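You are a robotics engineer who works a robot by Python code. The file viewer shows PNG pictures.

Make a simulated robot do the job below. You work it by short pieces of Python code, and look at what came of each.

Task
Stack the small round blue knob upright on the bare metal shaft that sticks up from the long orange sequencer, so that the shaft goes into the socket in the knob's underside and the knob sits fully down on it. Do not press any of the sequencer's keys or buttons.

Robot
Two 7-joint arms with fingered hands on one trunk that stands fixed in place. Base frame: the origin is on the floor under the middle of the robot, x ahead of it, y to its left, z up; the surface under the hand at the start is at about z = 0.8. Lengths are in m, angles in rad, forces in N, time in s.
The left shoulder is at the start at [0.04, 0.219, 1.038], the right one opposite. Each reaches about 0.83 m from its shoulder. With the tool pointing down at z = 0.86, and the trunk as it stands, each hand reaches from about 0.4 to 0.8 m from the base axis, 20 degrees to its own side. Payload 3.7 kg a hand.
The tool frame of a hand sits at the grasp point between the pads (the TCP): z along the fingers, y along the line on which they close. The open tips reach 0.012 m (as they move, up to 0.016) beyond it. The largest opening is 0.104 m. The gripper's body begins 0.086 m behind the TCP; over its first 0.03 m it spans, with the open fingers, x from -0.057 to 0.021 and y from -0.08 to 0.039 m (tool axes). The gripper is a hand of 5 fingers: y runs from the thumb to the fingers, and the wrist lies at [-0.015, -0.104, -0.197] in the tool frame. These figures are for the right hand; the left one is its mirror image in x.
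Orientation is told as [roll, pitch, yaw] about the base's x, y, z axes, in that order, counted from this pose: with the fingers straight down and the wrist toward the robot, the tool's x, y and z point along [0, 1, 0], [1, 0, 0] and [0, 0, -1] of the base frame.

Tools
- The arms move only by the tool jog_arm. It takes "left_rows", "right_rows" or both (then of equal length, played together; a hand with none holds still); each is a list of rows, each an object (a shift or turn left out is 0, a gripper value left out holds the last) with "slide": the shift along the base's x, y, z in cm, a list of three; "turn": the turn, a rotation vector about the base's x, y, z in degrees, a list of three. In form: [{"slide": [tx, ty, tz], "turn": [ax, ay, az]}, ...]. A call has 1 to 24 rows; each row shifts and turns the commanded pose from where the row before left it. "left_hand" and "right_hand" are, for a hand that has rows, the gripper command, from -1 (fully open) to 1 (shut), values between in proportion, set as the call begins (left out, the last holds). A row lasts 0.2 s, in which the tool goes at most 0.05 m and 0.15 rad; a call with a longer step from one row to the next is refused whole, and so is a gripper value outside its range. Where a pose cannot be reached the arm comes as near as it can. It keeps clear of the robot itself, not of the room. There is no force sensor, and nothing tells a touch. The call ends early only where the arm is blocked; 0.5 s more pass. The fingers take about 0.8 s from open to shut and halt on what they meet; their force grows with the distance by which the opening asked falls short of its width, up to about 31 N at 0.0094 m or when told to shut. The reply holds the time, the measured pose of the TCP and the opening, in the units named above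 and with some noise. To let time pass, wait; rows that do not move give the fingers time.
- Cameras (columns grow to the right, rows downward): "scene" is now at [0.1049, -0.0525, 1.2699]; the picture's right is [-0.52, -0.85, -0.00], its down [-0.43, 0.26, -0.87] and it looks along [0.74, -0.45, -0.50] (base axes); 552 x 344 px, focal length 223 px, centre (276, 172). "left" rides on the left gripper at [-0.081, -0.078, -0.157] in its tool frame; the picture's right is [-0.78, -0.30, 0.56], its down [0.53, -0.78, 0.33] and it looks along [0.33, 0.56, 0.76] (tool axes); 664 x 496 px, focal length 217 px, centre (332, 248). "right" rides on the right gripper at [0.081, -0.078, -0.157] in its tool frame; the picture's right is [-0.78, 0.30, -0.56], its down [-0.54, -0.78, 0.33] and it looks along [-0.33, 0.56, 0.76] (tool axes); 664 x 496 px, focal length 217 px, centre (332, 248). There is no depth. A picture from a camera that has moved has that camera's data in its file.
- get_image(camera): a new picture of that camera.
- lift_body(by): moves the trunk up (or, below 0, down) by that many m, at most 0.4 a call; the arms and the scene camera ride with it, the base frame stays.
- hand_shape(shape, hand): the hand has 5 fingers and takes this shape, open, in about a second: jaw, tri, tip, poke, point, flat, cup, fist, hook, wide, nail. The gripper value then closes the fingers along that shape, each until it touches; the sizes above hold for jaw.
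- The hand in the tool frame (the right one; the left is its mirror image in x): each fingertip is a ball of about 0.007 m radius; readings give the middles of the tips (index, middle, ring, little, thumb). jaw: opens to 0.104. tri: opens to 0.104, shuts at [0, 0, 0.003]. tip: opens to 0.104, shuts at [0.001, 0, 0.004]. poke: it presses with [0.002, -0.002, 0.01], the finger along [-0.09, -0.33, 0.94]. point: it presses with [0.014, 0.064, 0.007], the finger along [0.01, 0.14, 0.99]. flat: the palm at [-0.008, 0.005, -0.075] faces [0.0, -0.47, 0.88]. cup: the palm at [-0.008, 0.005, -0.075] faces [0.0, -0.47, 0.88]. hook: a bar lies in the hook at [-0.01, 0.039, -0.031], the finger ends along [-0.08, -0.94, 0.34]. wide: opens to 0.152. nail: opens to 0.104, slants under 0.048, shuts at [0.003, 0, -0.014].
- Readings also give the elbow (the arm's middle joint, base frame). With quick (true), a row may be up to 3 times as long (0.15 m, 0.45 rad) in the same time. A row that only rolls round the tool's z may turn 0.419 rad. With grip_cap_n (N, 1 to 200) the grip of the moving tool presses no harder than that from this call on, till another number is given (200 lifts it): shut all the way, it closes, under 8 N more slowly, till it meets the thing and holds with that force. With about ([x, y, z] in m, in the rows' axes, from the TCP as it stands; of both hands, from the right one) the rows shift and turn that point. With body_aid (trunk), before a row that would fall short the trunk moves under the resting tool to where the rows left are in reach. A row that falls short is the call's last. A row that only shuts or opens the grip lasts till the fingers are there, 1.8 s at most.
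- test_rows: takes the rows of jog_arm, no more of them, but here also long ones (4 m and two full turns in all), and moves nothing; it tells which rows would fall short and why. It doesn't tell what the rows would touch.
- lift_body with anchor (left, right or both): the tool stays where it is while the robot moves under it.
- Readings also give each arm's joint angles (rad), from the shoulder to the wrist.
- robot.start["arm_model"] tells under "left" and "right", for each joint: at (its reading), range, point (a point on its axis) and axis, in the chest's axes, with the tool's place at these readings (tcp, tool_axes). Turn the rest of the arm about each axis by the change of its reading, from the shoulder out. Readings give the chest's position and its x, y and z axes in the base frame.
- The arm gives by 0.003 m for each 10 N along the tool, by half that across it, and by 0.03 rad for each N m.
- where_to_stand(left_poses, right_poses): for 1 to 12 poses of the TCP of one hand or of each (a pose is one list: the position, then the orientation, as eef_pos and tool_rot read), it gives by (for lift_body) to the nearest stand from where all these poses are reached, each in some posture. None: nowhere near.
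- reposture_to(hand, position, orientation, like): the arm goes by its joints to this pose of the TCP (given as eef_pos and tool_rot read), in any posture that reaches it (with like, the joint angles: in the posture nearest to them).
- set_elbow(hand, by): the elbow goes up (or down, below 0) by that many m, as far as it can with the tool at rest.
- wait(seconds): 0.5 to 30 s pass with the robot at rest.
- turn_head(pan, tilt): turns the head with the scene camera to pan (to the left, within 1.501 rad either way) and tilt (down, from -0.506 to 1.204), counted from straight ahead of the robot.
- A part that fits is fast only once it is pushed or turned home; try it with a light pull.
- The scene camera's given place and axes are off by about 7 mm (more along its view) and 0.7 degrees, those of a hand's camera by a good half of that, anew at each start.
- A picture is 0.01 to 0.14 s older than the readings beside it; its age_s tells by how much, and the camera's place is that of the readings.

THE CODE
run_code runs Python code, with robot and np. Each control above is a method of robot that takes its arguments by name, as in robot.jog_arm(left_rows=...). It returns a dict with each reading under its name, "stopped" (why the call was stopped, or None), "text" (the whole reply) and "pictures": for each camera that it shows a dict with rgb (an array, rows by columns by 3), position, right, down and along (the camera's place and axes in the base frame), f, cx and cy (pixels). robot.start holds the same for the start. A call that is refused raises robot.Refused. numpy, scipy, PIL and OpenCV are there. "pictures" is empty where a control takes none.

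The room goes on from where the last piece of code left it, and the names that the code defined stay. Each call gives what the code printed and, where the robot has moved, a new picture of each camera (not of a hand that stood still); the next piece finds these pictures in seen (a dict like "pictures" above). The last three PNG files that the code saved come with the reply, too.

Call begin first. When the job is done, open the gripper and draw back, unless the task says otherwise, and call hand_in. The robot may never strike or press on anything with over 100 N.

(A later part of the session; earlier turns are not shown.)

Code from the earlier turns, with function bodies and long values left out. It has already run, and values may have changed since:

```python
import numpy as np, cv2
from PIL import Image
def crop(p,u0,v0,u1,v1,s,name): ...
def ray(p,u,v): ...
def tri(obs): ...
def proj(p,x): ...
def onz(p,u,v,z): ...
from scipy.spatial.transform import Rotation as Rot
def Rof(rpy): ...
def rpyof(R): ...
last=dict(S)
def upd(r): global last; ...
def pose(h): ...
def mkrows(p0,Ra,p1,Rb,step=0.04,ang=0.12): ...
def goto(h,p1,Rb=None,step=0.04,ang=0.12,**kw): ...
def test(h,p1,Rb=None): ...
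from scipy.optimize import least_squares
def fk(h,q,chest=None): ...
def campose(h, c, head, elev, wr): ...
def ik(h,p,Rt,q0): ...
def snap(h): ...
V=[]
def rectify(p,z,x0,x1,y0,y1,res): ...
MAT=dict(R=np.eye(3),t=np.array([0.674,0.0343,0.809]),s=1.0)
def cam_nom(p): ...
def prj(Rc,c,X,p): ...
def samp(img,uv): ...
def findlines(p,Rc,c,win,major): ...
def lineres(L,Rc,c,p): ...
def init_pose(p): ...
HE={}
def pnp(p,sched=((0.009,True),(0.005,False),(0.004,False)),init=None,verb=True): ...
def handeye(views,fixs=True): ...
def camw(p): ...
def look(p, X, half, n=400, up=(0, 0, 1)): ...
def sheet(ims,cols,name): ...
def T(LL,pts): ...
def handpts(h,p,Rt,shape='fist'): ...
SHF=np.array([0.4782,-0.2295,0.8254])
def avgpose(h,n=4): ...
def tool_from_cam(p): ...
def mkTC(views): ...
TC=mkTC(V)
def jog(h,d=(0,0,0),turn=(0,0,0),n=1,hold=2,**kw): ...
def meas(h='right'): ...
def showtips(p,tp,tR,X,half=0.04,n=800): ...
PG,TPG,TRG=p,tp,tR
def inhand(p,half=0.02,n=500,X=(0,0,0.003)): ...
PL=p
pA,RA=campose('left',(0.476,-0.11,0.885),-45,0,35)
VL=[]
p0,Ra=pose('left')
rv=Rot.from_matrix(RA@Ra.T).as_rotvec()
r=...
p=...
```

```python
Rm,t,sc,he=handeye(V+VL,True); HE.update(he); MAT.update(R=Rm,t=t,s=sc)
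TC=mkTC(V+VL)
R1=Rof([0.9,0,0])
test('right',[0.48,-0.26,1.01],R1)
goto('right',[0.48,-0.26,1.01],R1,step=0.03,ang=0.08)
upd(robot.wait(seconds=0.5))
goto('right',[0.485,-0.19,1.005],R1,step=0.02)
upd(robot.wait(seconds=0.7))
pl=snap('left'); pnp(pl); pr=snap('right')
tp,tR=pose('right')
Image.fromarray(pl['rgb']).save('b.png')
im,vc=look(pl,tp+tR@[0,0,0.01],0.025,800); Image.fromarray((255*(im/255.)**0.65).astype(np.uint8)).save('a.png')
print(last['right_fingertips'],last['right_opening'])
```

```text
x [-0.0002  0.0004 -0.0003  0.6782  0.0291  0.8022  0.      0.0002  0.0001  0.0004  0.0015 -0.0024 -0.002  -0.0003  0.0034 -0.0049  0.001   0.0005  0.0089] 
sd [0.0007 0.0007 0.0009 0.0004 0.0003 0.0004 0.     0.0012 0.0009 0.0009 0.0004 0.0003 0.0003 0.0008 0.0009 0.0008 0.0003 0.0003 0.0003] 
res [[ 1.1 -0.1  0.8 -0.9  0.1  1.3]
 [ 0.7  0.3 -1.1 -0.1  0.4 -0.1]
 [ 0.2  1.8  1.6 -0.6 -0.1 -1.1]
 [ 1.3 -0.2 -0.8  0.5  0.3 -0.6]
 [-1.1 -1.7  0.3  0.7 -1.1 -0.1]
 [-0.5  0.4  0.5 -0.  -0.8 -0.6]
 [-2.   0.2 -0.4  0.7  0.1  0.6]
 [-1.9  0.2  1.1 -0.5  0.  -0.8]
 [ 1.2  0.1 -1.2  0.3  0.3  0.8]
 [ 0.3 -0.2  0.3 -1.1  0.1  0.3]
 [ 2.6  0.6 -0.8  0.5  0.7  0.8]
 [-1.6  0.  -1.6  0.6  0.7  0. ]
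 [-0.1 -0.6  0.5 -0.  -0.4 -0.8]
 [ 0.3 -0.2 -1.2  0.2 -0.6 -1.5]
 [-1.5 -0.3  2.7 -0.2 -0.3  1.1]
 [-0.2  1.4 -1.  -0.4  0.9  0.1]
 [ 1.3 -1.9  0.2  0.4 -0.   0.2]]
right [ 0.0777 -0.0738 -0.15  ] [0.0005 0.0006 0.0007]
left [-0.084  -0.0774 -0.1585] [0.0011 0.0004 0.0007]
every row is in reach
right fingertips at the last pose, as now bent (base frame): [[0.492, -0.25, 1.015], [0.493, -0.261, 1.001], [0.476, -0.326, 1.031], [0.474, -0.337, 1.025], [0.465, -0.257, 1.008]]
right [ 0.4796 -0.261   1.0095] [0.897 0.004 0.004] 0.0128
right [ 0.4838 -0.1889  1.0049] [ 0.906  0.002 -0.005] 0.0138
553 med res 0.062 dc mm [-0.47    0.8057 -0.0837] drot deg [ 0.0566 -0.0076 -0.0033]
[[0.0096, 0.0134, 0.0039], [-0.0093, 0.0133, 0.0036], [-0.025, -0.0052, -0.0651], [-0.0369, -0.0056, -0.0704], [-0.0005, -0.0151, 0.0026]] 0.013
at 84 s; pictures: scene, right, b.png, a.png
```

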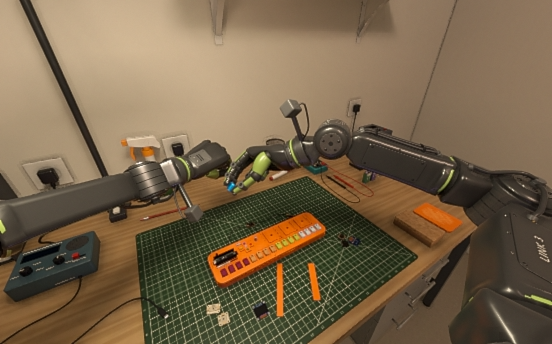

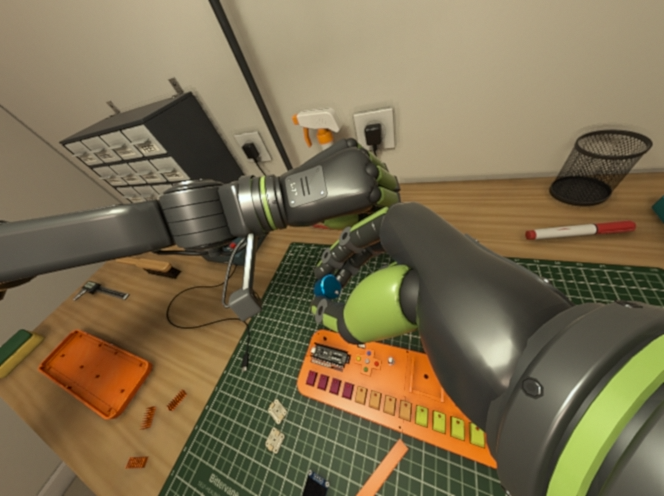

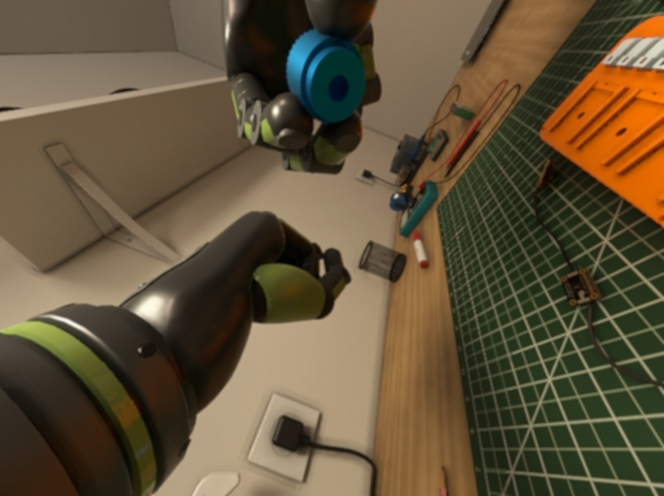

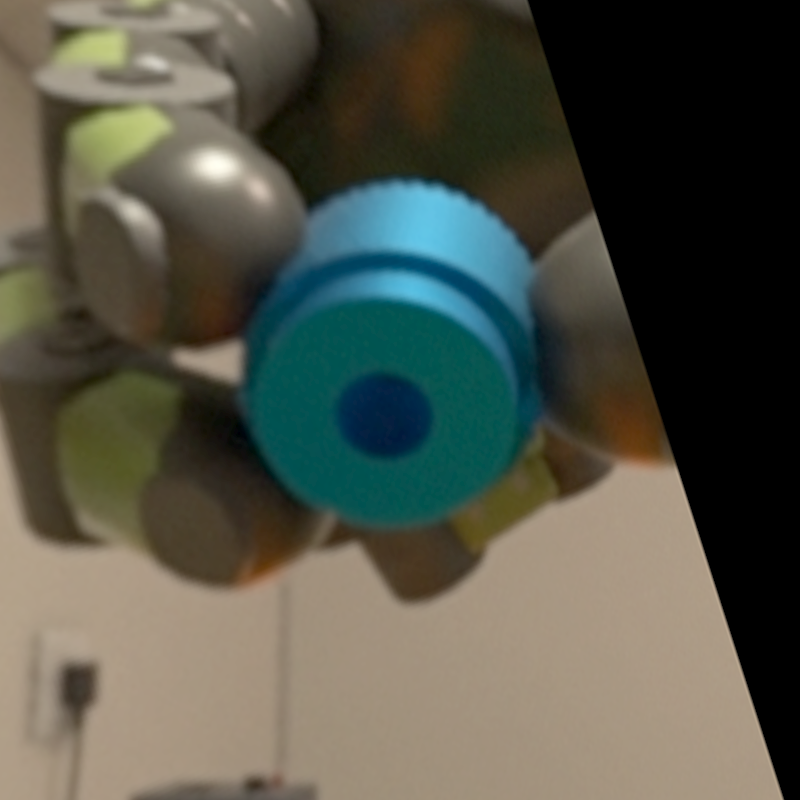

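```python
pnp(pr,verb=False)
PAIRS=[(pl,pr)]
cL=camw(pl)[1]; print(cL)
kb=np.array([0.493,-0.168,1.000])
ax=cL-kb; ax/=np.linalg.norm(ax); print(ax)
z0=R1[:,2]; rv=np.cross(z0,ax); rv=rv/np.linalg.norm(rv)*np.arccos(z0@ax)
R2=Rot.from_rotvec(rv).as_matrix()@R1; print(rpyof(R2))
tp2=kb-R2@[0,0,0.013]
test('right',tp2,R2)
B=handpts('right',tp2,R2,'tri'); print(B.min(0),B.max(0))
```

```text
[ 0.4717 -0.1099  0.983 ]
[-0.3318  0.9055 -0.2646]
[1.2996 0.1576 0.3076]
every row is in reach
right fingertips at the last pose, as now bent (base frame): [[0.51, -0.169, 1.01], [0.509, -0.174, 0.993], [0.514, -0.247, 0.999], [0.514, -0.255, 0.989], [0.484, -0.181, 1.006]]
[ 0.426  -0.3344  0.9337] [ 0.6113 -0.1405  1.0711]
at 84 s; pictures: scene
```

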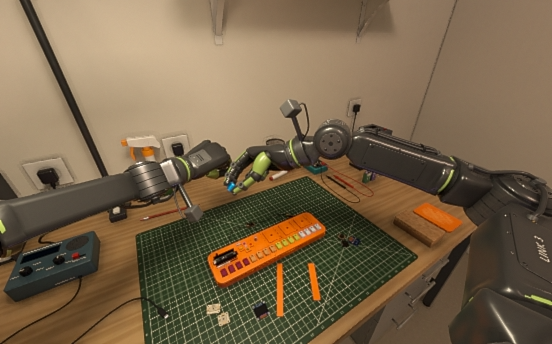

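```python
pB,RB=campose('left',(0.478,-0.11,0.985),-42,0,12)
goto('left',pB,RB,step=0.02,ang=0.08)
upd(robot.wait(seconds=0.5)); pl=snap('left'); pnp(pl)
cL=camw(pl)[1]; print(cL)
kb=np.array([cL[0]+0.002,-0.172,1.003])
ax=cL-kb; ax/=np.linalg.norm(ax)
z0=R1[:,2]; rv=np.cross(z0,ax); rv=rv/np.linalg.norm(rv)*np.arccos(z0@ax)
R2=Rot.from_rotvec(rv).as_matrix()@R1; print(rpyof(R2))
tp2=kb-R2@[0,0,0.013]
goto('right',tp2,R2,step=0.01,ang=0.06)
upd(robot.wait(seconds=0.7))
pl=snap('left'); pnp(pl); pr=snap('right'); pnp(pr); PAIRS.append((pl,pr))
tp,tR=pose('right')
im,vc=look(pl,tp+tR@[0,0,0.013],0.015,800); Image.fromarray((255*(im/255.)**0.55).astype(np.uint8)).save('a.png')
print(last['right_fingertips'],last['right_opening'])
```

```text
left [ 0.6365 -0.2182  0.9609] [ 0.267 -0.859 -1.283] 0.0
539 med res 0.081 dc mm [-0.0452  0.2476  0.1143] drot deg [0.0723 0.0952 0.0897]
[ 0.4759 -0.108   0.9874]
[1.3323 0.0137 0.0279]
right [ 0.479  -0.1838  1.0091] [1.329 0.014 0.028] 0.0124
554 med res 0.08 dc mm [-0.0803  0.1887  0.0735] drot deg [0.0641 0.091  0.1056]
455 med res 0.064 dc mm [-0.4518 -0.9182  0.9359] drot deg [-0.0763  0.0616  0.1049]
[[0.0091, 0.012, 0.0042], [-0.0093, 0.0133, 0.0036], [-0.0254, -0.0044, -0.0647], [-0.0369, -0.0056, -0.0704], [-0.0005, -0.0151, 0.0026]] 0.0124
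at 90 s; pictures: scene, right, left, a.png
```

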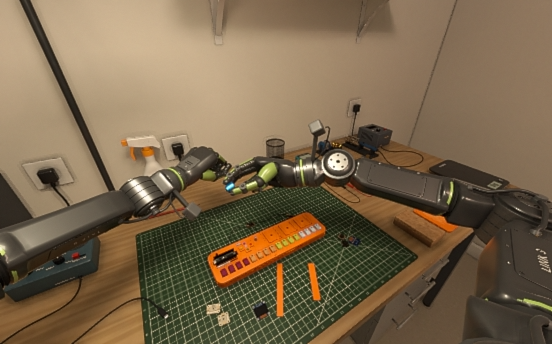

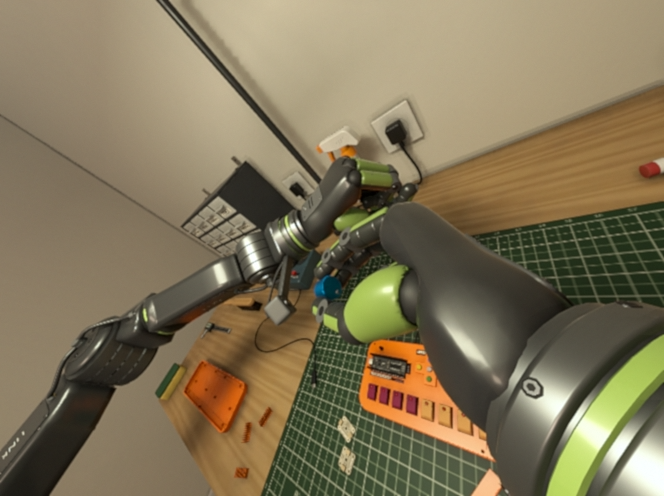

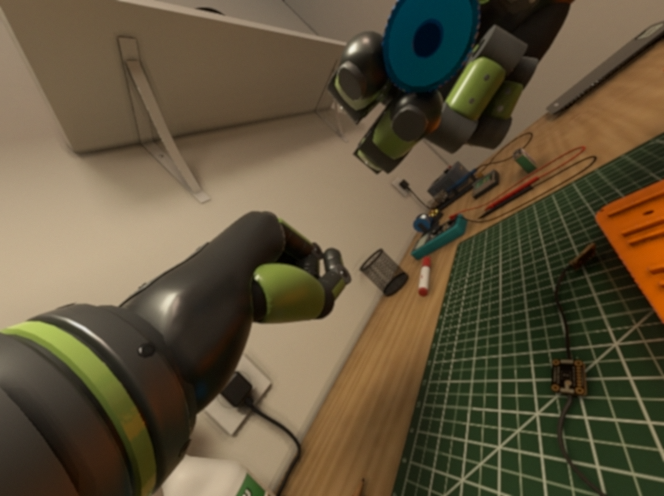

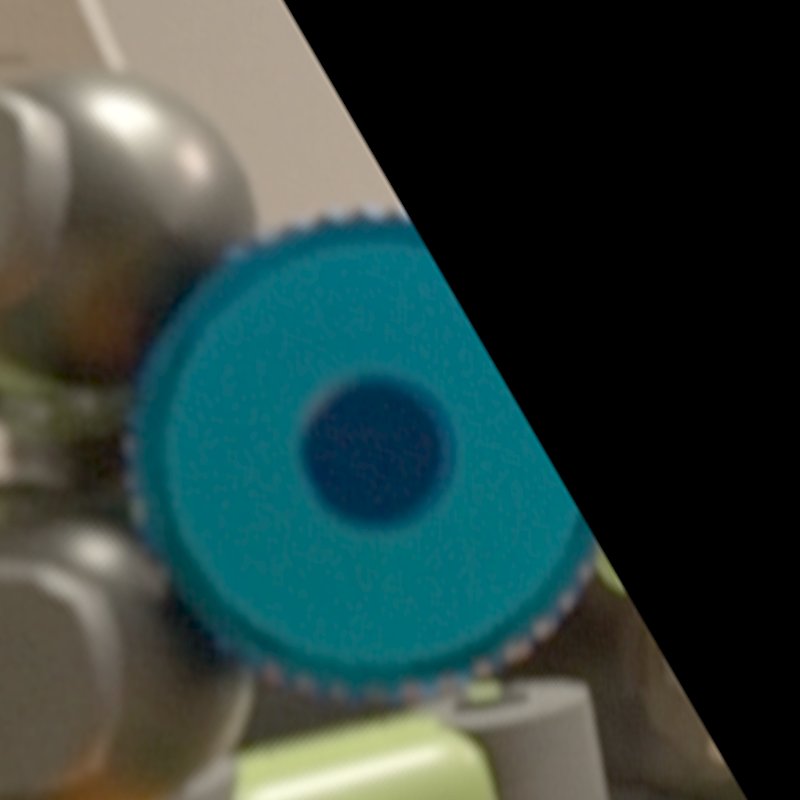

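```python
RP=Rof([0,0,np.radians(15)])
goto('right',[0.47,-0.27,1.0],R2,step=0.02)
goto('right',[0.465,-0.30,0.95],RP,step=0.02,ang=0.08)
pA,RA=campose('left',(0.478,-0.12,0.885),-42,0,35)
goto('left',pA+[0,0,0.05],RA,step=0.02,ang=0.08)
upd(robot.wait(seconds=0.5)); pl=snap('left'); pnp(pl); SV=[pl]
goto('left',pA,RA,step=0.015,ang=0.08)
upd(robot.wait(seconds=0.5)); pl=snap('left'); pnp(pl); SV.append(pl)
def gam(im,g=0.7): return (255*(im/255.)**g).astype(np.uint8)
sheet([gam(look(p,SHF+[0,0,0.006],0.015,600)[0]) for p in SV],2,'a.png')
print(camw(pl)[1],last['left_elbow'],last['left_joint angles'])
```

```text
right [ 0.4706 -0.2692  0.9985] [1.339 0.009 0.027] 0.0121
right [ 0.466  -0.2987  0.95  ] [-0.005 -0.006  0.262] 0.0121
left [ 0.6414 -0.2223  0.9208] [ 0.687 -0.6   -1.569] 0.0
473 med res 0.068 dc mm [-0.859   0.1365  0.1126] drot deg [0.1408 0.1238 0.0187]
left [ 0.6397 -0.2213  0.8708] [ 0.683 -0.597 -1.568] 0.0
281 med res 0.07 dc mm [ 0.6047  0.1337 -0.5498] drot deg [ 0.0756 -0.0545 -0.009 ]
[ 0.473  -0.1194  0.8851] [0.3527, 0.192, 1.0034] [1.459, -0.031, -1.735, 0.969, -2.321, -0.03, -2.955]
at 99 s; pictures: scene, right, left, a.png
```

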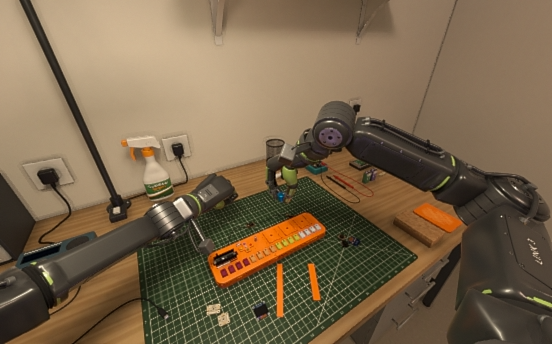

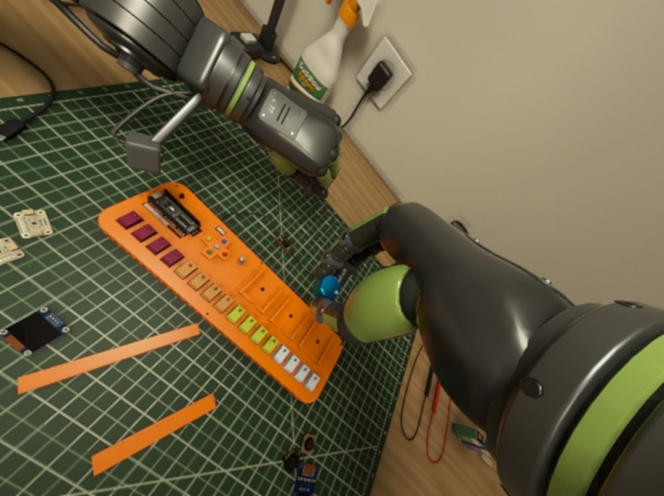

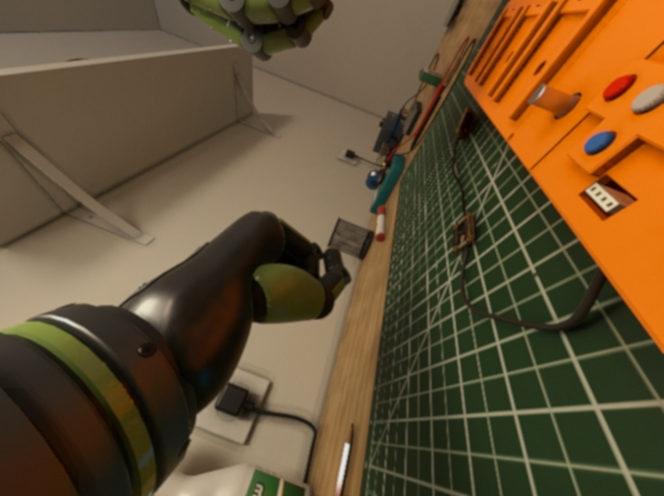

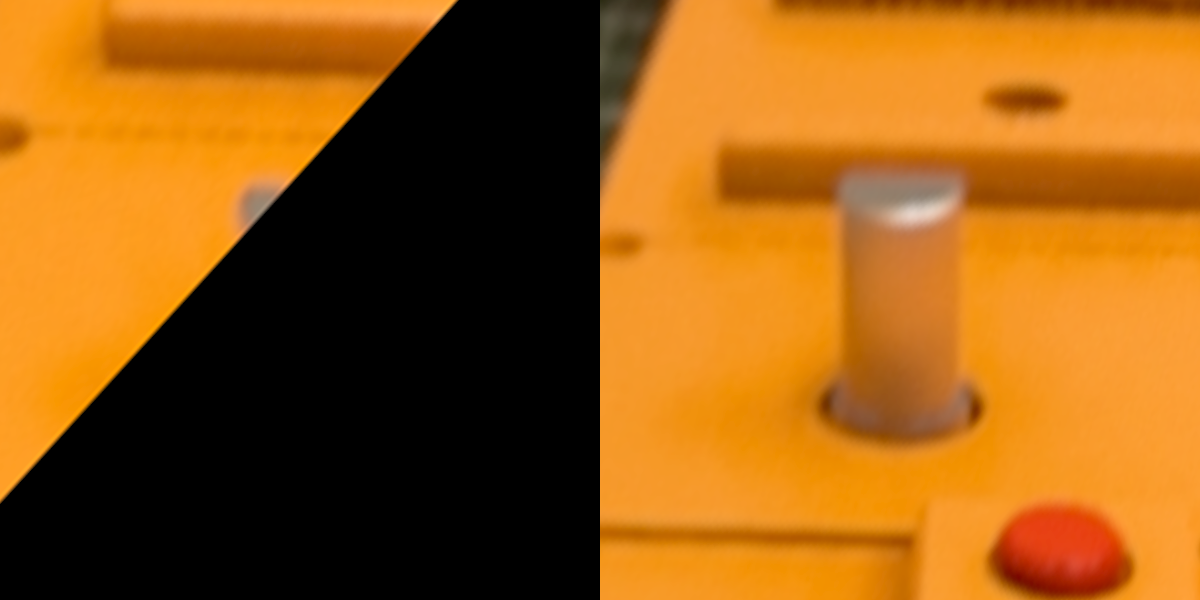

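```python
def both():
    upd(robot.wait(seconds=0.5)); pl=snap('left'); pr=snap('right'); pnp(pl,verb=False); pnp(pr,verb=False)
    pr['tp'],pr['tR']=tool_from_cam(pr)
    print('R read',pr['tcp'],rpyof(pr['Rt']),'cam',pr['tp'],rpyof(pr['tR']),'nL',len(pl['L']),len(pr['L']),'Lcam',camw(pl)[1],'open',last['right_opening'])
    return pl,pr
for pl,pr in PAIRS: pr['tp'],pr['tR']=tool_from_cam(pr)
goto('right',[0.480,-0.2295,0.925],RP,step=0.02)
PAIRS.append(both())
goto('right',[0.4782,-0.2295,0.897],RP,step=0.01)
PAIRS.append(both())
goto('right',[0.4782,-0.2295,0.868],RP,step=0.01)
PAIRS.append(both())
sheet([gam(look(pl,pr['tp']+pr['tR']@[0,0,0.008],0.02,600)[0]) for pl,pr in PAIRS[2:]],2,'a.png')
sheet([inhand(p,n=400)[0] for p in [PG,PL]+[b for a,b in PAIRS]],4,'b.png')
```

```text
right [ 0.4776 -0.23    0.9242] [-0.004 -0.002  0.263] 0.0119
R read [ 0.4775 -0.2303  0.9243] [-0.004 -0.002  0.263] cam [ 0.4783 -0.2308  0.9242] [-0.0029 -0.0021  0.2641] nL 255 1054 Lcam [ 0.473  -0.1194  0.8852] open 0.0119
right [ 0.4788 -0.23    0.8962] [0.006 0.005 0.263] 0.0119
R read [ 0.4789 -0.2297  0.8964] [0.006 0.003 0.263] cam [ 0.4796 -0.2303  0.8969] [0.0049 0.0039 0.2644] nL 251 996 Lcam [ 0.4731 -0.1194  0.8852] open 0.0119
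right [ 0.4779 -0.2308  0.8689] [-0.001  0.     0.255] 0.0119
R read [ 0.4778 -0.2309  0.8688] [0.001 0.    0.255] cam [ 0.4792 -0.231   0.8685] [-0.0003 -0.      0.2556] nL 236 893 Lcam [ 0.4731 -0.1194  0.8852] open 0.0119
at 104 s; pictures: scene, right, a.png, b.png
```

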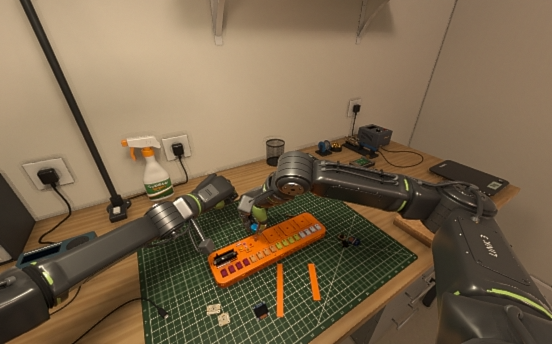

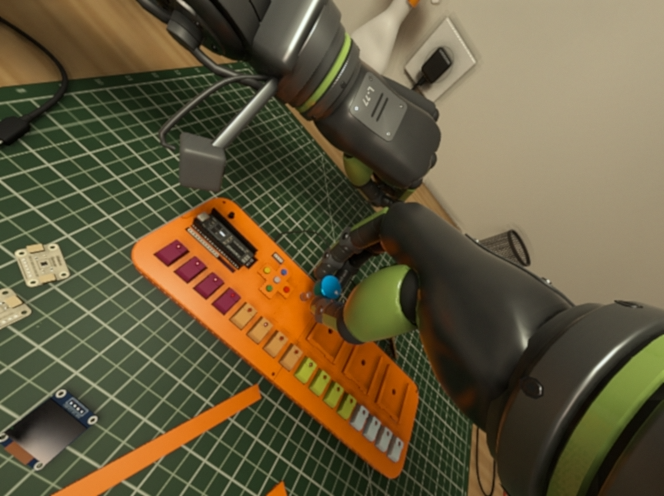

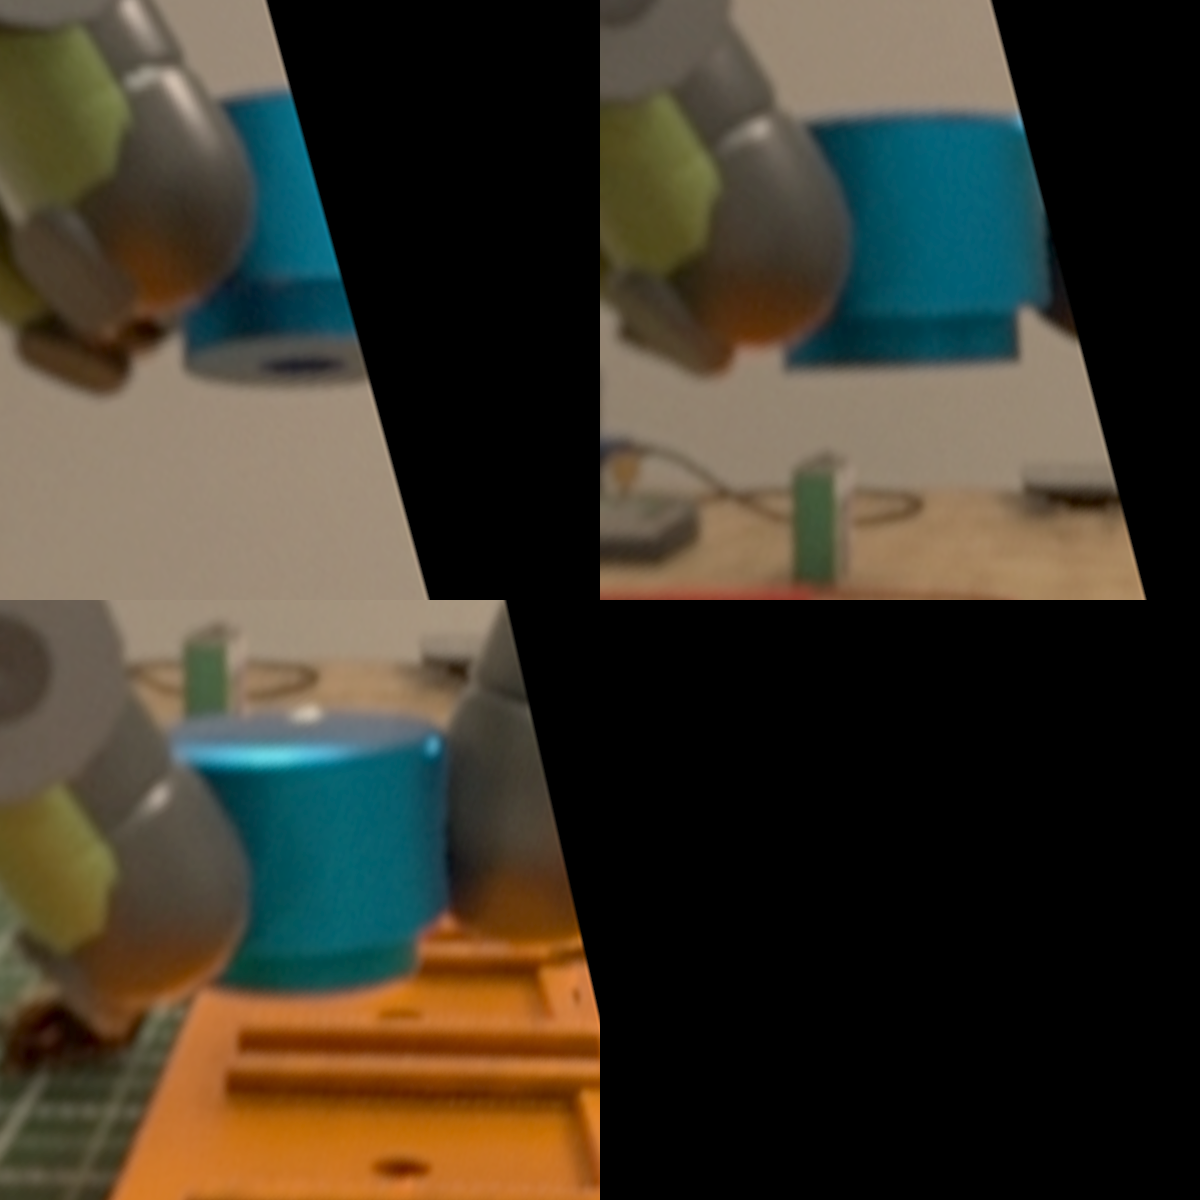

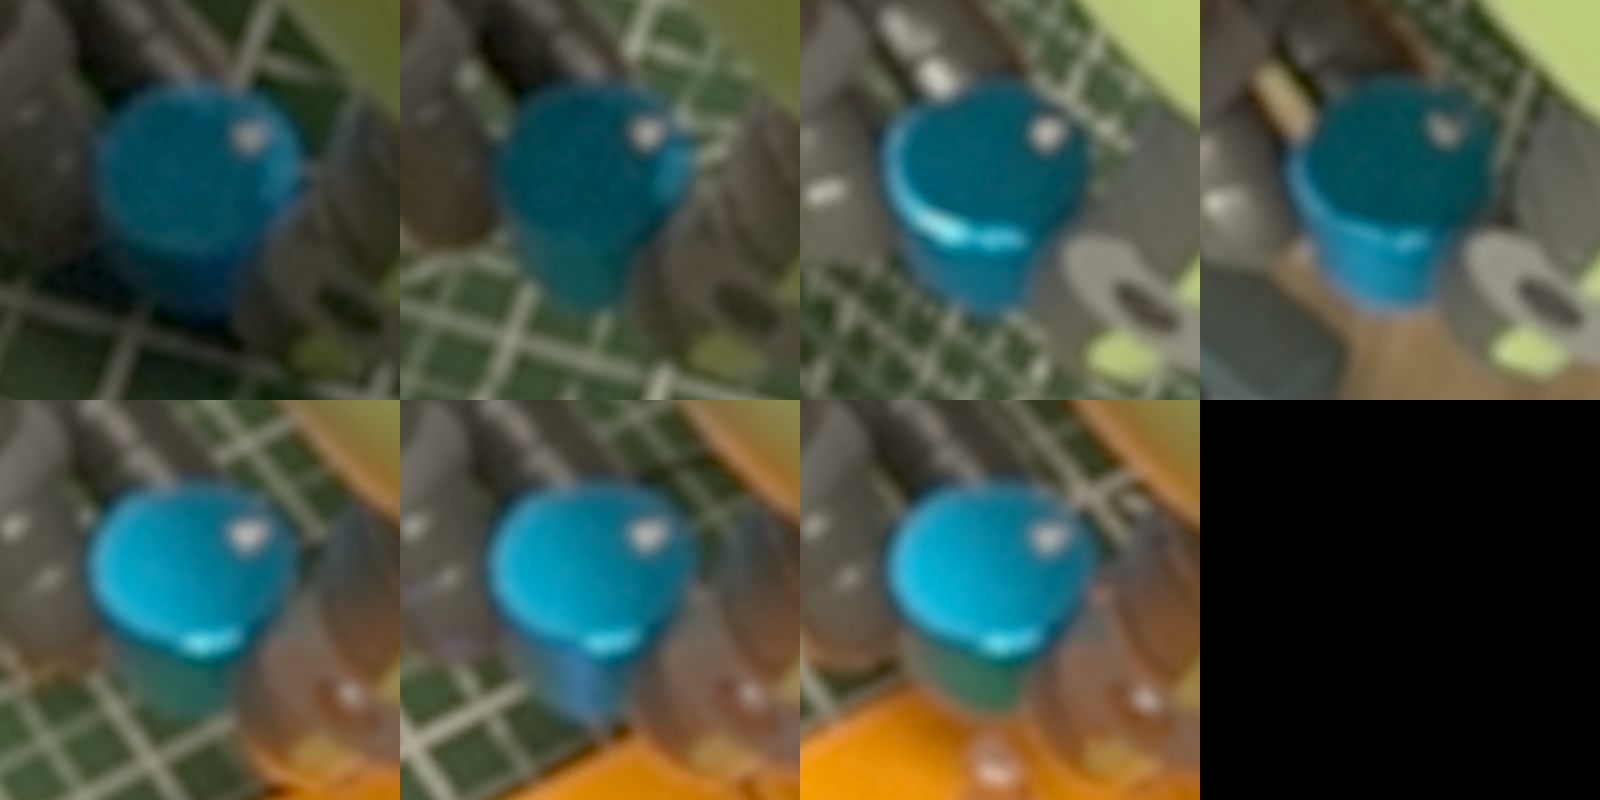

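```python
def basis(ax):
    ax=ax/np.linalg.norm(ax); e1=np.cross([0,1,0],ax); e1/=np.linalg.norm(e1); return e1,np.cross(ax,e1),ax
def circ(b,ax,r,h,th):
    e1,e2,a=basis(ax); return b+a*h+r*(np.cos(th)[:,None]*e1+np.sin(th)[:,None]*e2)
def knob_world(kp,pr):
    b=pr['tp']+pr['tR']@kp[:3]; ax=pr['tR']@np.array([kp[3],kp[4],-1.]); return b,ax/np.linalg.norm(ax)
def pj(vc,X):
    r=X-vc['position']; z=r@vc['along']; return np.stack([vc['cx']+vc['f']*(r@vc['right'])/z,vc['cy']+vc['f']*(r@vc['down'])/z],-1)
TH=np.linspace(0,2*np.pi,48,endpoint=False)
DIM=dict(rs=0.0079,ro=0.0096,rk=0.003,hs=0.0033,ht=0.0145)
def drawknob(im,vc,b,ax,top=True):
    for r,h,col in [(DIM['rs'],0,(255,255,0)),(DIM['rk'],0,(255,0,0)),(DIM['ro'],DIM['hs'],(255,255,255))]+([(DIM['ro'],DIM['ht'],(255,255,255))] if top else []):
        for u,v in pj(vc,circ(b,ax,r,h,TH)): cv2.circle(im,(int(u),int(v)),1,col,-1)
    return im
def edgefit_pts(im,vc,b,ax,r,h,chan,sign,win=14,minc=6):
    # edge points along normals of a projected circle
    th=np.linspace(0,2*np.pi,120,endpoint=False)
    uv=pj(vc,circ(b,ax,r,h,th)); t=np.roll(uv,-1,0)-np.roll(uv,1,0); t/=np.linalg.norm(t,axis=1)[:,None]
    n=np.stack([t[:,1],-t[:,0]],1); n*=np.sign(((uv-uv.mean(0))*n).sum(1))[:,None]
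    s=np.arange(-win,win+1); out=[]
    f=cv2.GaussianBlur(im.astype(np.float32),(0,0),2); valid=cv2.erode((im.sum(-1)>0).astype(np.uint8),np.ones((15,15)))
    for i in range(len(th)):
        q=uv[i]+s[:,None]*n[i]
        if samp(valid.astype(float),q).min()<1: continue
        pr_=np.stack([samp(f[...,c],q) for c in range(3)],1); g=np.linalg.norm(np.gradient(pr_,axis=0),axis=1)
        k=np.argmax(g)
        if k<2 or k>2*win-2 or g[k]<minc*0.1: continue
        w=np.clip(g-0.6*g[k],0,None); a=k;c=k
        while a>0 and w[a-1]>0:a-=1
        while c<2*win and w[c+1]>0:c+=1
        o=(w[a:c+1]*s[a:c+1]).sum()/w[a:c+1].sum(); out.append(np.r_[uv[i]+o*n[i],th[i],n[i]])
    return np.array(out)
LV=[look(pl,pr['tp']+pr['tR']@[0,0,0.011],0.015,600) for pl,pr in PAIRS]
sheet([gam(a) for a,b in LV[:4]],2,'a.png')
```

```text
at 104 s; pictures: a.png
```

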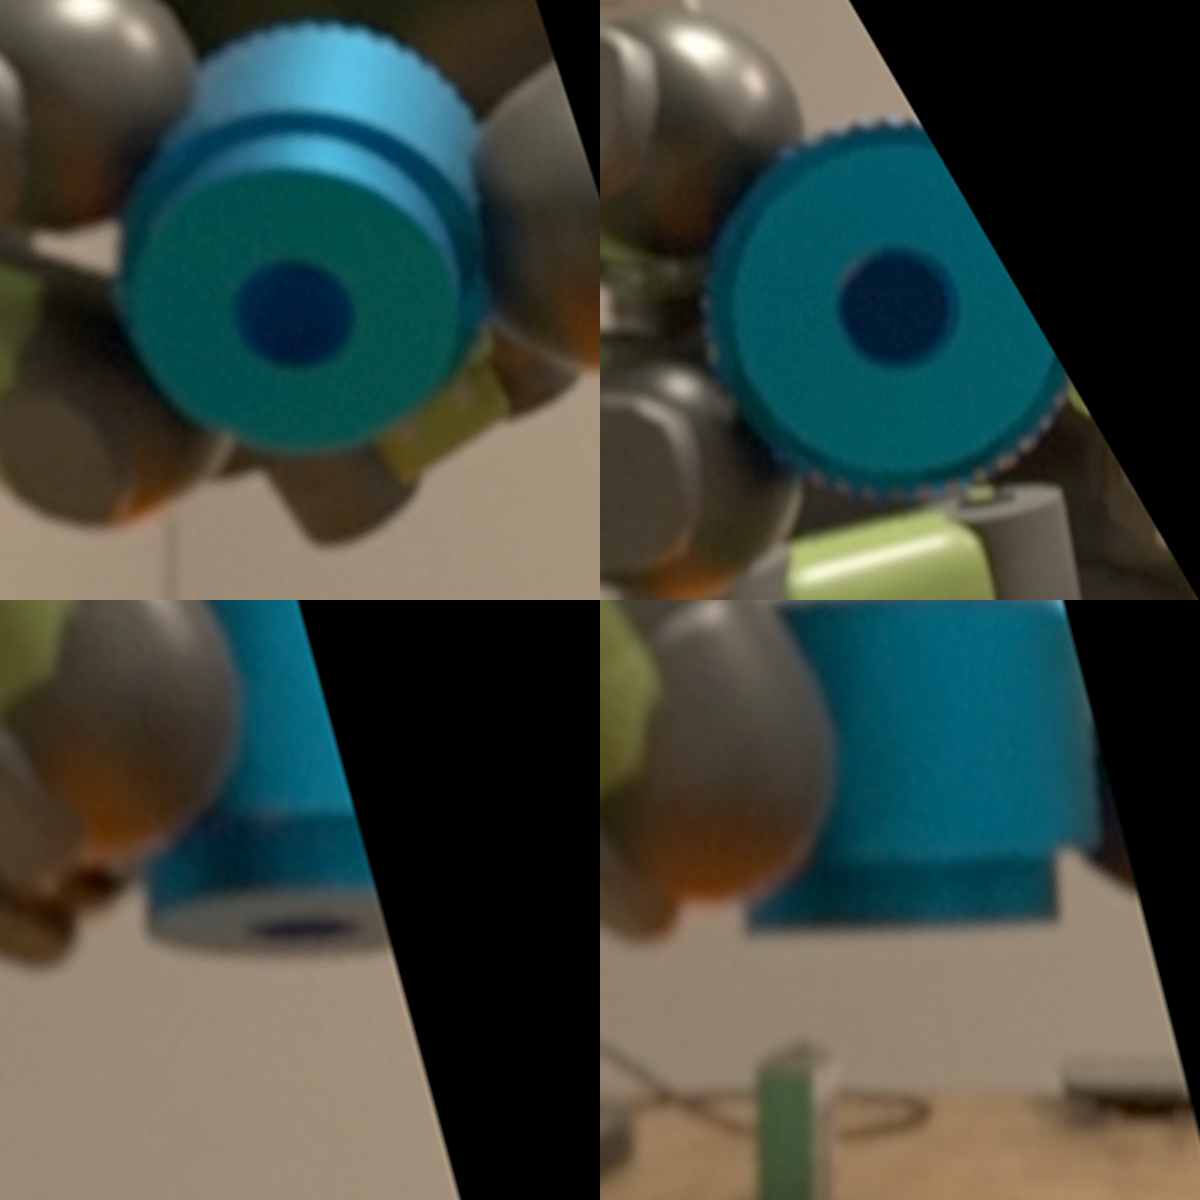

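```python
def totool(vc,pr):
    return dict(position=pr['tR'].T@(vc['position']-pr['tp']),right=pr['tR'].T@vc['right'],down=pr['tR'].T@vc['down'],along=pr['tR'].T@vc['along'],f=vc['f'],cx=vc['cx'],cy=vc['cy'])
TV=[totool(LV[i][1],PAIRS[i][1]) for i in range(5)]
b0,res=tri([(TV[0],295,314),(TV[1],299,307),(TV[2],304,328),(TV[3],303,326)]); print(b0,res)
def fitknob(items,kp,verb=True,fixr=False):
    # items: list of (im,vc(tool frame),[circle names])
    x=np.r_[kp,DIM['rs'],DIM['rk']]
    for it,win in enumerate((16,10,8)):
        E=[]
        for im,vc,names in items:
            for nme in names:
                r=x[5] if nme=='rs' else x[6]
                e=edgefit_pts(im,vc,x[:3],np.array([x[3],x[4],-1]),r,0,0,0,win)
                if len(e): E.append((vc,nme,e))
        def f(x):
            out=[]
            for vc,nme,e in E:
                uv=pj(vc,circ(x[:3],np.array([x[3],x[4],-1]),x[5] if nme=='rs' else x[6],0,e[:,2]))
                out.append(((e[:,:2]-uv)*e[:,3:5]).sum(1))
            out.append([(x[5]-DIM['rs'])*(1e6 if fixr else 0),(x[6]-DIM['rk'])*(1e6 if fixr else 0)])
            return np.concatenate(out)
        s=least_squares(f,x,loss='cauchy',f_scale=1.5,x_scale=[1e-3]*3+[.05]*2+[1e-3]*2); x=s.x
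    if verb: print('b mm',x[:3]*1000,'tilt deg',np.degrees(x[3:5]),'radii',x[5:]*1000,'med',np.median(abs(s.fun)))
    return x,E
x,E=fitknob([(LV[0][0],TV[0],['rs','rk']),(LV[1][0],TV[1],['rs','rk']),(LV[2][0],TV[2],['rs'])],np.r_[b0,0,0.04])
DIM['rs'],DIM['rk']=x[5:]; KP=x[:5]
sheet([drawknob(gam(LV[i][0]),TV[i],x[:3],np.array([x[3],x[4],-1])) for i in range(4)],2,'a.png')
```

```text
[-0.0002 -0.0001  0.0123] [array([3.36, 1.9 ]), array([ 2.19, -3.09]), array([-3.35, -1.01]), array([-2.11,  0.63])]
b mm [-0.4042  0.1095 12.1906] tilt deg [0.8944 3.0457] radii [8.0145 2.8804] med 1.1166268738795684
at 104 s; pictures: a.png
```

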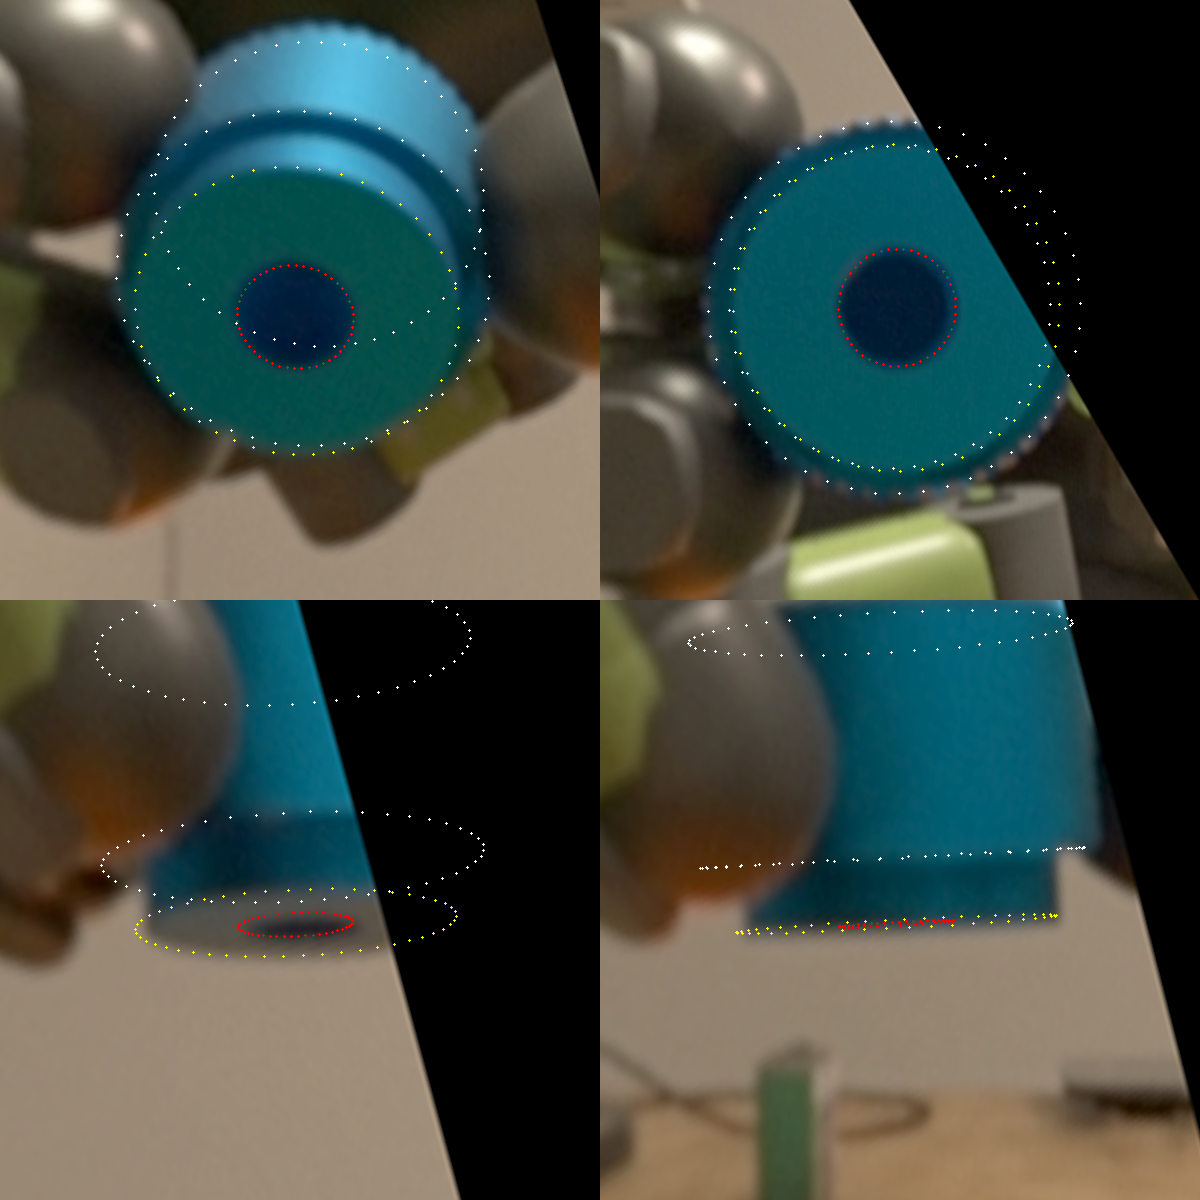

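```python
DIM.update(ro=0.010,ht=0.0155,rk=0.003)
def knobnow(pr): return knob_world(KP,pr)
def correct(pr,target,rot=True,n=None,gain=1.0):
    b,ax=knobnow(pr)
    rv=np.cross(ax,[0,0,1.]) if rot else np.zeros(3)
    dR=Rot.from_rotvec(rv).as_matrix()
    d=(np.array(target)-(pr['tp']+dR@(b-pr['tp'])))*gain
    if n is None: n=max(1,int(np.ceil(np.linalg.norm(d)/0.005)))
    print('move mm',d*1000,'turn',np.degrees(rv))
    return jog('right',d,np.degrees(rv),n=n)
SH0=np.array([0.4782,-0.2295,0.837])
KP=np.r_[-0.0003,-0.0001,0.0123,np.radians(0.9),np.radians(2.9)]
correct(PAIRS[-1][1],SH0+[0,0,0.008],n=4)
pl,pr=both(); b,ax=knobnow(pr); print((b-SH0)*1000,np.degrees(ax[:2]))
correct(pr,SH0+[0,0,0.006],n=2)
pl,pr=both(); b,ax=knobnow(pr); print((b-SH0)*1000,np.degrees(ax[:2]))
def drawshaft(im,vc,S=None):
    S=SH0 if S is None else S
    for h in (0,-0.0116):
        for u,v in pj(vc,circ(S,np.array([0,0,1.]),0.003,h,TH[::2])): cv2.circle(im,(int(u),int(v)),1,(0,255,0),-1)
    return im
def view(pl,pr,half=0.02,n=800,dz=0.004):
    im,vc=look(pl,SH0+[0,0,dz],half,n); b,ax=knobnow(pr)
    return drawshaft(drawknob(gam(im),vc,b,ax),vc)
Image.fromarray(view(pl,pr)).save('a.png')
HV=[(pl,pr)]
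```

```text
move mm [ -1.5373   1.5016 -11.2075] turn [ 1.6185 -2.5692  0.    ]
R read [ 0.4764 -0.228   0.8577] [ 0.012 -0.048  0.257] cam [ 0.477  -0.2281  0.8575] [ 0.0122 -0.0484  0.257 ] nL 233 800 Lcam [ 0.4731 -0.1194  0.8853] open 0.0121
[-0.6751  1.3554  8.2463] [0.07   0.2246]
move mm [ 0.6601 -1.4036 -2.2469] turn [ 0.2246 -0.07    0.    ]
R read [ 0.4785 -0.2309  0.856 ] [ 0.012 -0.048  0.257] cam [ 0.478  -0.2299  0.8552] [ 0.0122 -0.0485  0.257 ] nL 231 780 Lcam [ 0.4731 -0.1194  0.8853] open 0.0121
[ 0.2717 -0.4465  5.9321] [0.0649 0.2238]
at 107 s; pictures: scene, right, a.png
```

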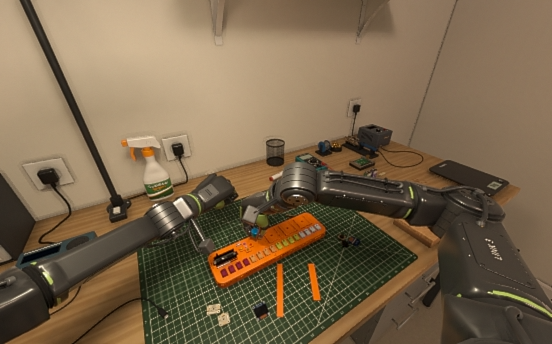

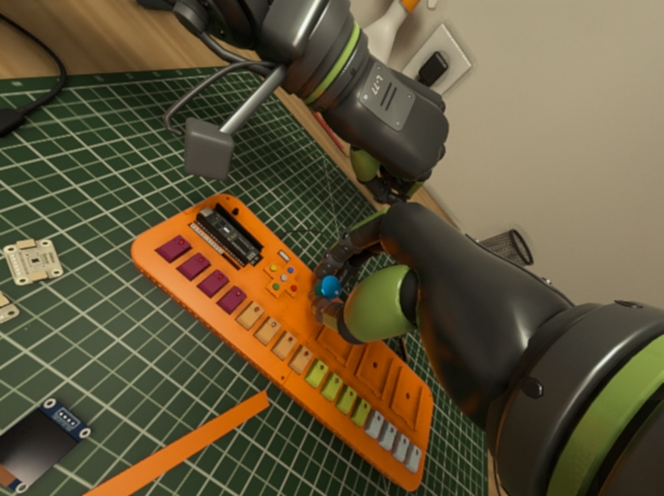

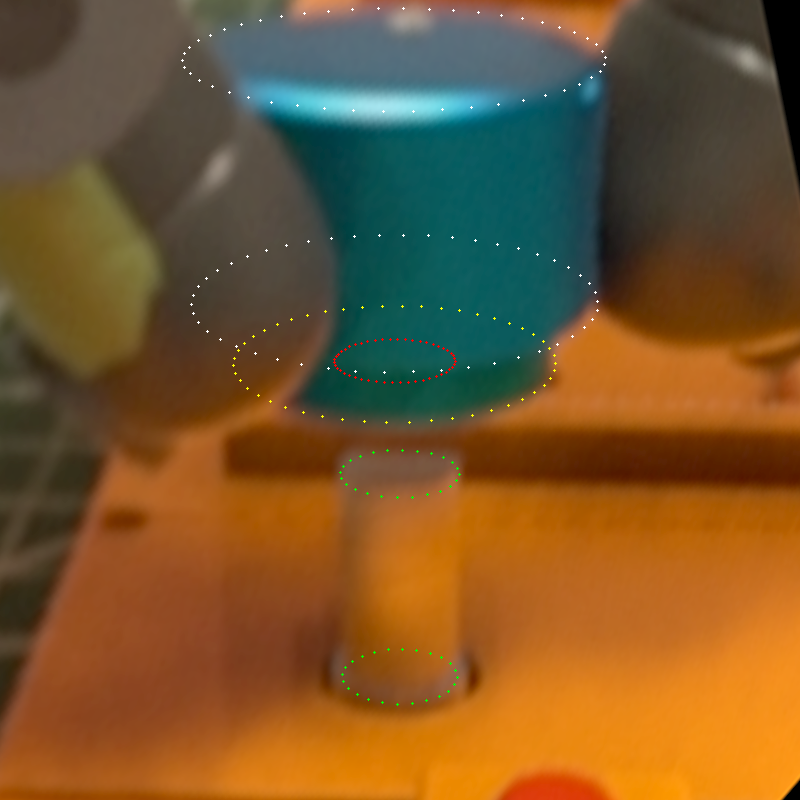

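```python
def lpose(az,dist=0.11,z=0.885,off=42,wr=35,elev=0):
    c=np.array([SH0[0]+dist*np.cos(np.radians(az)),SH0[1]+dist*np.sin(np.radians(az)),z])
    return campose('left',c,az-180+off,elev,wr)
rc=camw(pr)[1]; rw=fk('right',last['right_joint angles'])[2][5]
q=np.array(last['left_joint angles'])
for az in (110,125,140,155):
    p1,R1=lpose(az); q,e=ik('left',p1,R1,q); pts=fk('left',q)[2]; B=handpts('left',p1,R1)
    seg=np.linspace(pts[3],pts[5],20); hand=np.linspace(pts[5],p1,20)
    print(az,p1,q,round(e,3),'elbow',pts[3],'wrist',pts[5],'d(rcam)',np.linalg.norm(np.vstack([seg,hand])-rc,axis=1).min().round(3),'low',B[B[:,2].argsort()[:2]].round(3).tolist())
```

```text
110 [ 0.6231 -0.1862  0.8709] [ 1.1379  0.0475 -1.2304  1.2768 -2.8123  0.4627 -2.952 ] 0.032 elbow [0.3319 0.2148 0.9165] wrist [ 0.4757 -0.0386  0.9515] d(rcam) 0.175 low [[0.585, -0.156, 0.835], [0.642, -0.11, 0.879]]
125 [ 0.607  -0.1501  0.8709] [ 2.063  -0.3388 -2.5156  1.447  -2.8123  0.8102 -1.1735] 0.112 elbow [0.3082 0.1024 1.1692] wrist [ 0.4158 -0.0756  0.9622] d(rcam) 0.115 low [[0.563, -0.131, 0.835], [0.606, -0.072, 0.879]]
140 [ 0.582  -0.1195  0.8709] [ 2.0835 -0.3502 -2.4975  1.5968 -2.6916  1.0893 -1.1401] 0.0 elbow [0.3042 0.0988 1.1741] wrist [ 0.377  -0.0711  0.9462] d(rcam) 0.12 low [[0.534, -0.113, 0.835], [0.561, -0.044, 0.879]]
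155 [ 0.55   -0.0964  0.8709] [ 2.0249 -0.3514 -2.3453  1.6213 -2.4655  1.3979 -1.283 ] 0.0 elbow [0.3096 0.0963 1.1598] wrist [ 0.3394 -0.1027  0.9462] d(rcam) 0.1 low [[0.502, -0.102, 0.835], [0.51, -0.029, 0.879]]
at 107 s; pictures: none, as the robot has not moved
```

```python
def pathrows(h,poses,step=0.03,ang=0.1):
    p0,Ra=pose(h); rows=[]
    for p1,R1 in poses:
        rows+=mkrows(p0,Ra,p1,R1,step,ang); p0,Ra=p1,R1
    return rows
for wr in (35,20):
    rows=pathrows('left',[lpose(az,dist=0.12,z=0.90,wr=wr) for az in (95,110,125,140,152)])
    print(len(rows)); print(robot.test_rows(left_rows=rows)['text'])
    q=np.array(last['left_joint angles'])
    for az in (95,110,125,140,152):
        p1,R1=lpose(az,dist=0.12,z=0.90,wr=wr); q,e=ik('left',p1,R1,q); pts=fk('left',q)[2]
        print(az,q,round(e,3),pts[3],pts[5])
```

```text
13
left hand would fall short: row 5, 6, 7, 8, 9, 10, 11, 12, 13 (row 5: joint 5, 7 at its end (1 is at the shoulder); short by 0.01 m and 0.07 rad; another posture of the arm reaches the last pose; with body_aid the robot looks for a place from which the rows are in reach)
left fingertips at the last pose, as now bent (base frame): [[0.502, -0.113, 0.918], [0.504, -0.1, 0.925], [0.501, -0.087, 0.934], [0.499, -0.078, 0.943], [0.545, -0.126, 0.899]]
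95 [ 1.476   0.0161 -1.7135  1.0561 -2.3288  0.0037 -2.952 ] 0.0 [0.3563 0.204  1.011 ] [ 0.5178 -0.0359  0.9611]
110 [ 1.141   0.0782 -1.2098  1.3433 -2.8123  0.507  -2.952 ] 0.019 [0.3324 0.2247 0.9178] [ 0.4698 -0.0304  0.9643]
125 [ 2.1241 -0.3236 -2.5156  1.5109 -2.8123  0.8152 -1.1432] 0.109 [0.3015 0.107  1.1862] [ 0.4098 -0.0669  0.976 ]
140 [ 2.1522 -0.3451 -2.4939  1.6584 -2.6698  1.0858 -1.1146] 0.0 [0.295  0.1003 1.1923] [ 0.3693 -0.0647  0.9612]
152 [ 2.1153 -0.3512 -2.3713  1.6821 -2.4611  1.3261 -1.2343] 0.0 [0.2984 0.0968 1.1834] [ 0.3374 -0.0909  0.9612]
15
left hand would fall short: row 7, 8, 9, 10, 11, 12, 13, 14, 15 (row 7: joint 5, 7 at its end (1 is at the shoulder); short by 0.006 m and 0.052 rad; another posture of the arm reaches the last pose; with body_aid the robot looks for a place from which the rows are in reach)
left fingertips at the last pose, as now bent (base frame): [[0.502, -0.109, 0.911], [0.503, -0.095, 0.914], [0.5, -0.08, 0.919], [0.497, -0.069, 0.926], [0.545, -0.126, 0.898]]
95 [ 1.4292  0.0145 -1.7222  0.9981 -2.236  -0.1365 -2.831 ] 0.0 [0.3544 0.2035 0.996 ] [ 0.5265 -0.0266  0.9362]
110 [ 0.9724  0.0413 -1.0282  1.3261 -2.8123  0.4054 -2.952 ] 0.003 [0.309  0.2145 0.8733] [ 0.4729 -0.0206  0.9365]
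125 [ 0.9152  0.0921 -0.9247  1.4938 -2.8123  0.6429 -2.952 ] 0.209 [0.2996 0.2317 0.8598] [0.4565 0.0049 0.9601]
140 [ 2.0795 -0.3196 -2.5156  1.6723 -2.8123  1.1911 -0.8209] 0.002 [0.308  0.1082 1.1746] [ 0.3688 -0.0522  0.9365]
152 [ 2.063  -0.3504 -2.4155  1.7071 -2.5857  1.4074 -0.9178] 0.0 [0.3059 0.0976 1.1694] [ 0.3343 -0.0785  0.9363]
at 107 s; pictures: scene
```

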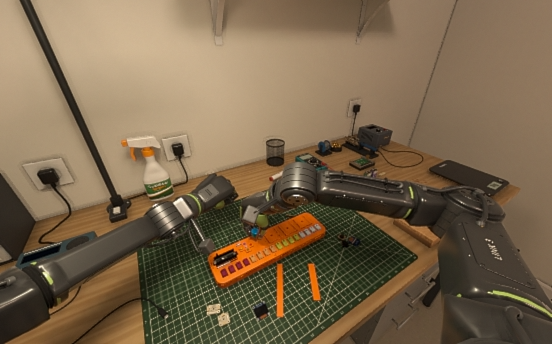

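```python
def rmeas():
    pr=snap('right'); pnp(pr,sched=((0.005,False),(0.004,False)),verb=False); pr['tp'],pr['tR']=tool_from_cam(pr)
    b,ax=knobnow(pr); print('  knob-shaft mm',((b-SH0)*1000).round(2),'tilt',np.degrees(ax[:2]).round(2),'open',last['right_opening'])
    return pr,(b-SH0)
e=knobnow(pr)[0]-SH0
jog('right',[-e[0],-e[1],0.002-e[2]],n=3,hold=4); pr,e=rmeas()
for i in range(4):
    if np.hypot(e[0],e[1])<0.00012: break
    jog('right',[-e[0]*0.8,-e[1]*0.8,0],hold=4); pr,e=rmeas()
pl,pr=both()
Image.fromarray(view(pl,pr)).save('a.png')
sheet([inhand(p,n=400)[0] for p in [PAIRS[-1][1],pr]],2,'b.png')
```

```text
knob-shaft mm [ 0.12 -0.13  1.45] tilt [0.07 0.23] open 0.0114
  knob-shaft mm [ 0.22 -0.63  2.16] tilt [0.07 0.22] open 0.0137
  knob-shaft mm [-0.11  0.39  1.78] tilt [0.07 0.23] open 0.0142
  knob-shaft mm [ 0.02 -0.04  2.47] tilt [0.06 0.22] open 0.0142
R read [ 0.4782 -0.2298  0.8513] [ 0.012 -0.048  0.257] cam [ 0.4777 -0.2295  0.8517] [ 0.0122 -0.0485  0.257 ] nL 230 768 Lcam [ 0.4731 -0.1194  0.8853] open 0.0142
at 112 s; pictures: scene, right, a.png, b.png
```

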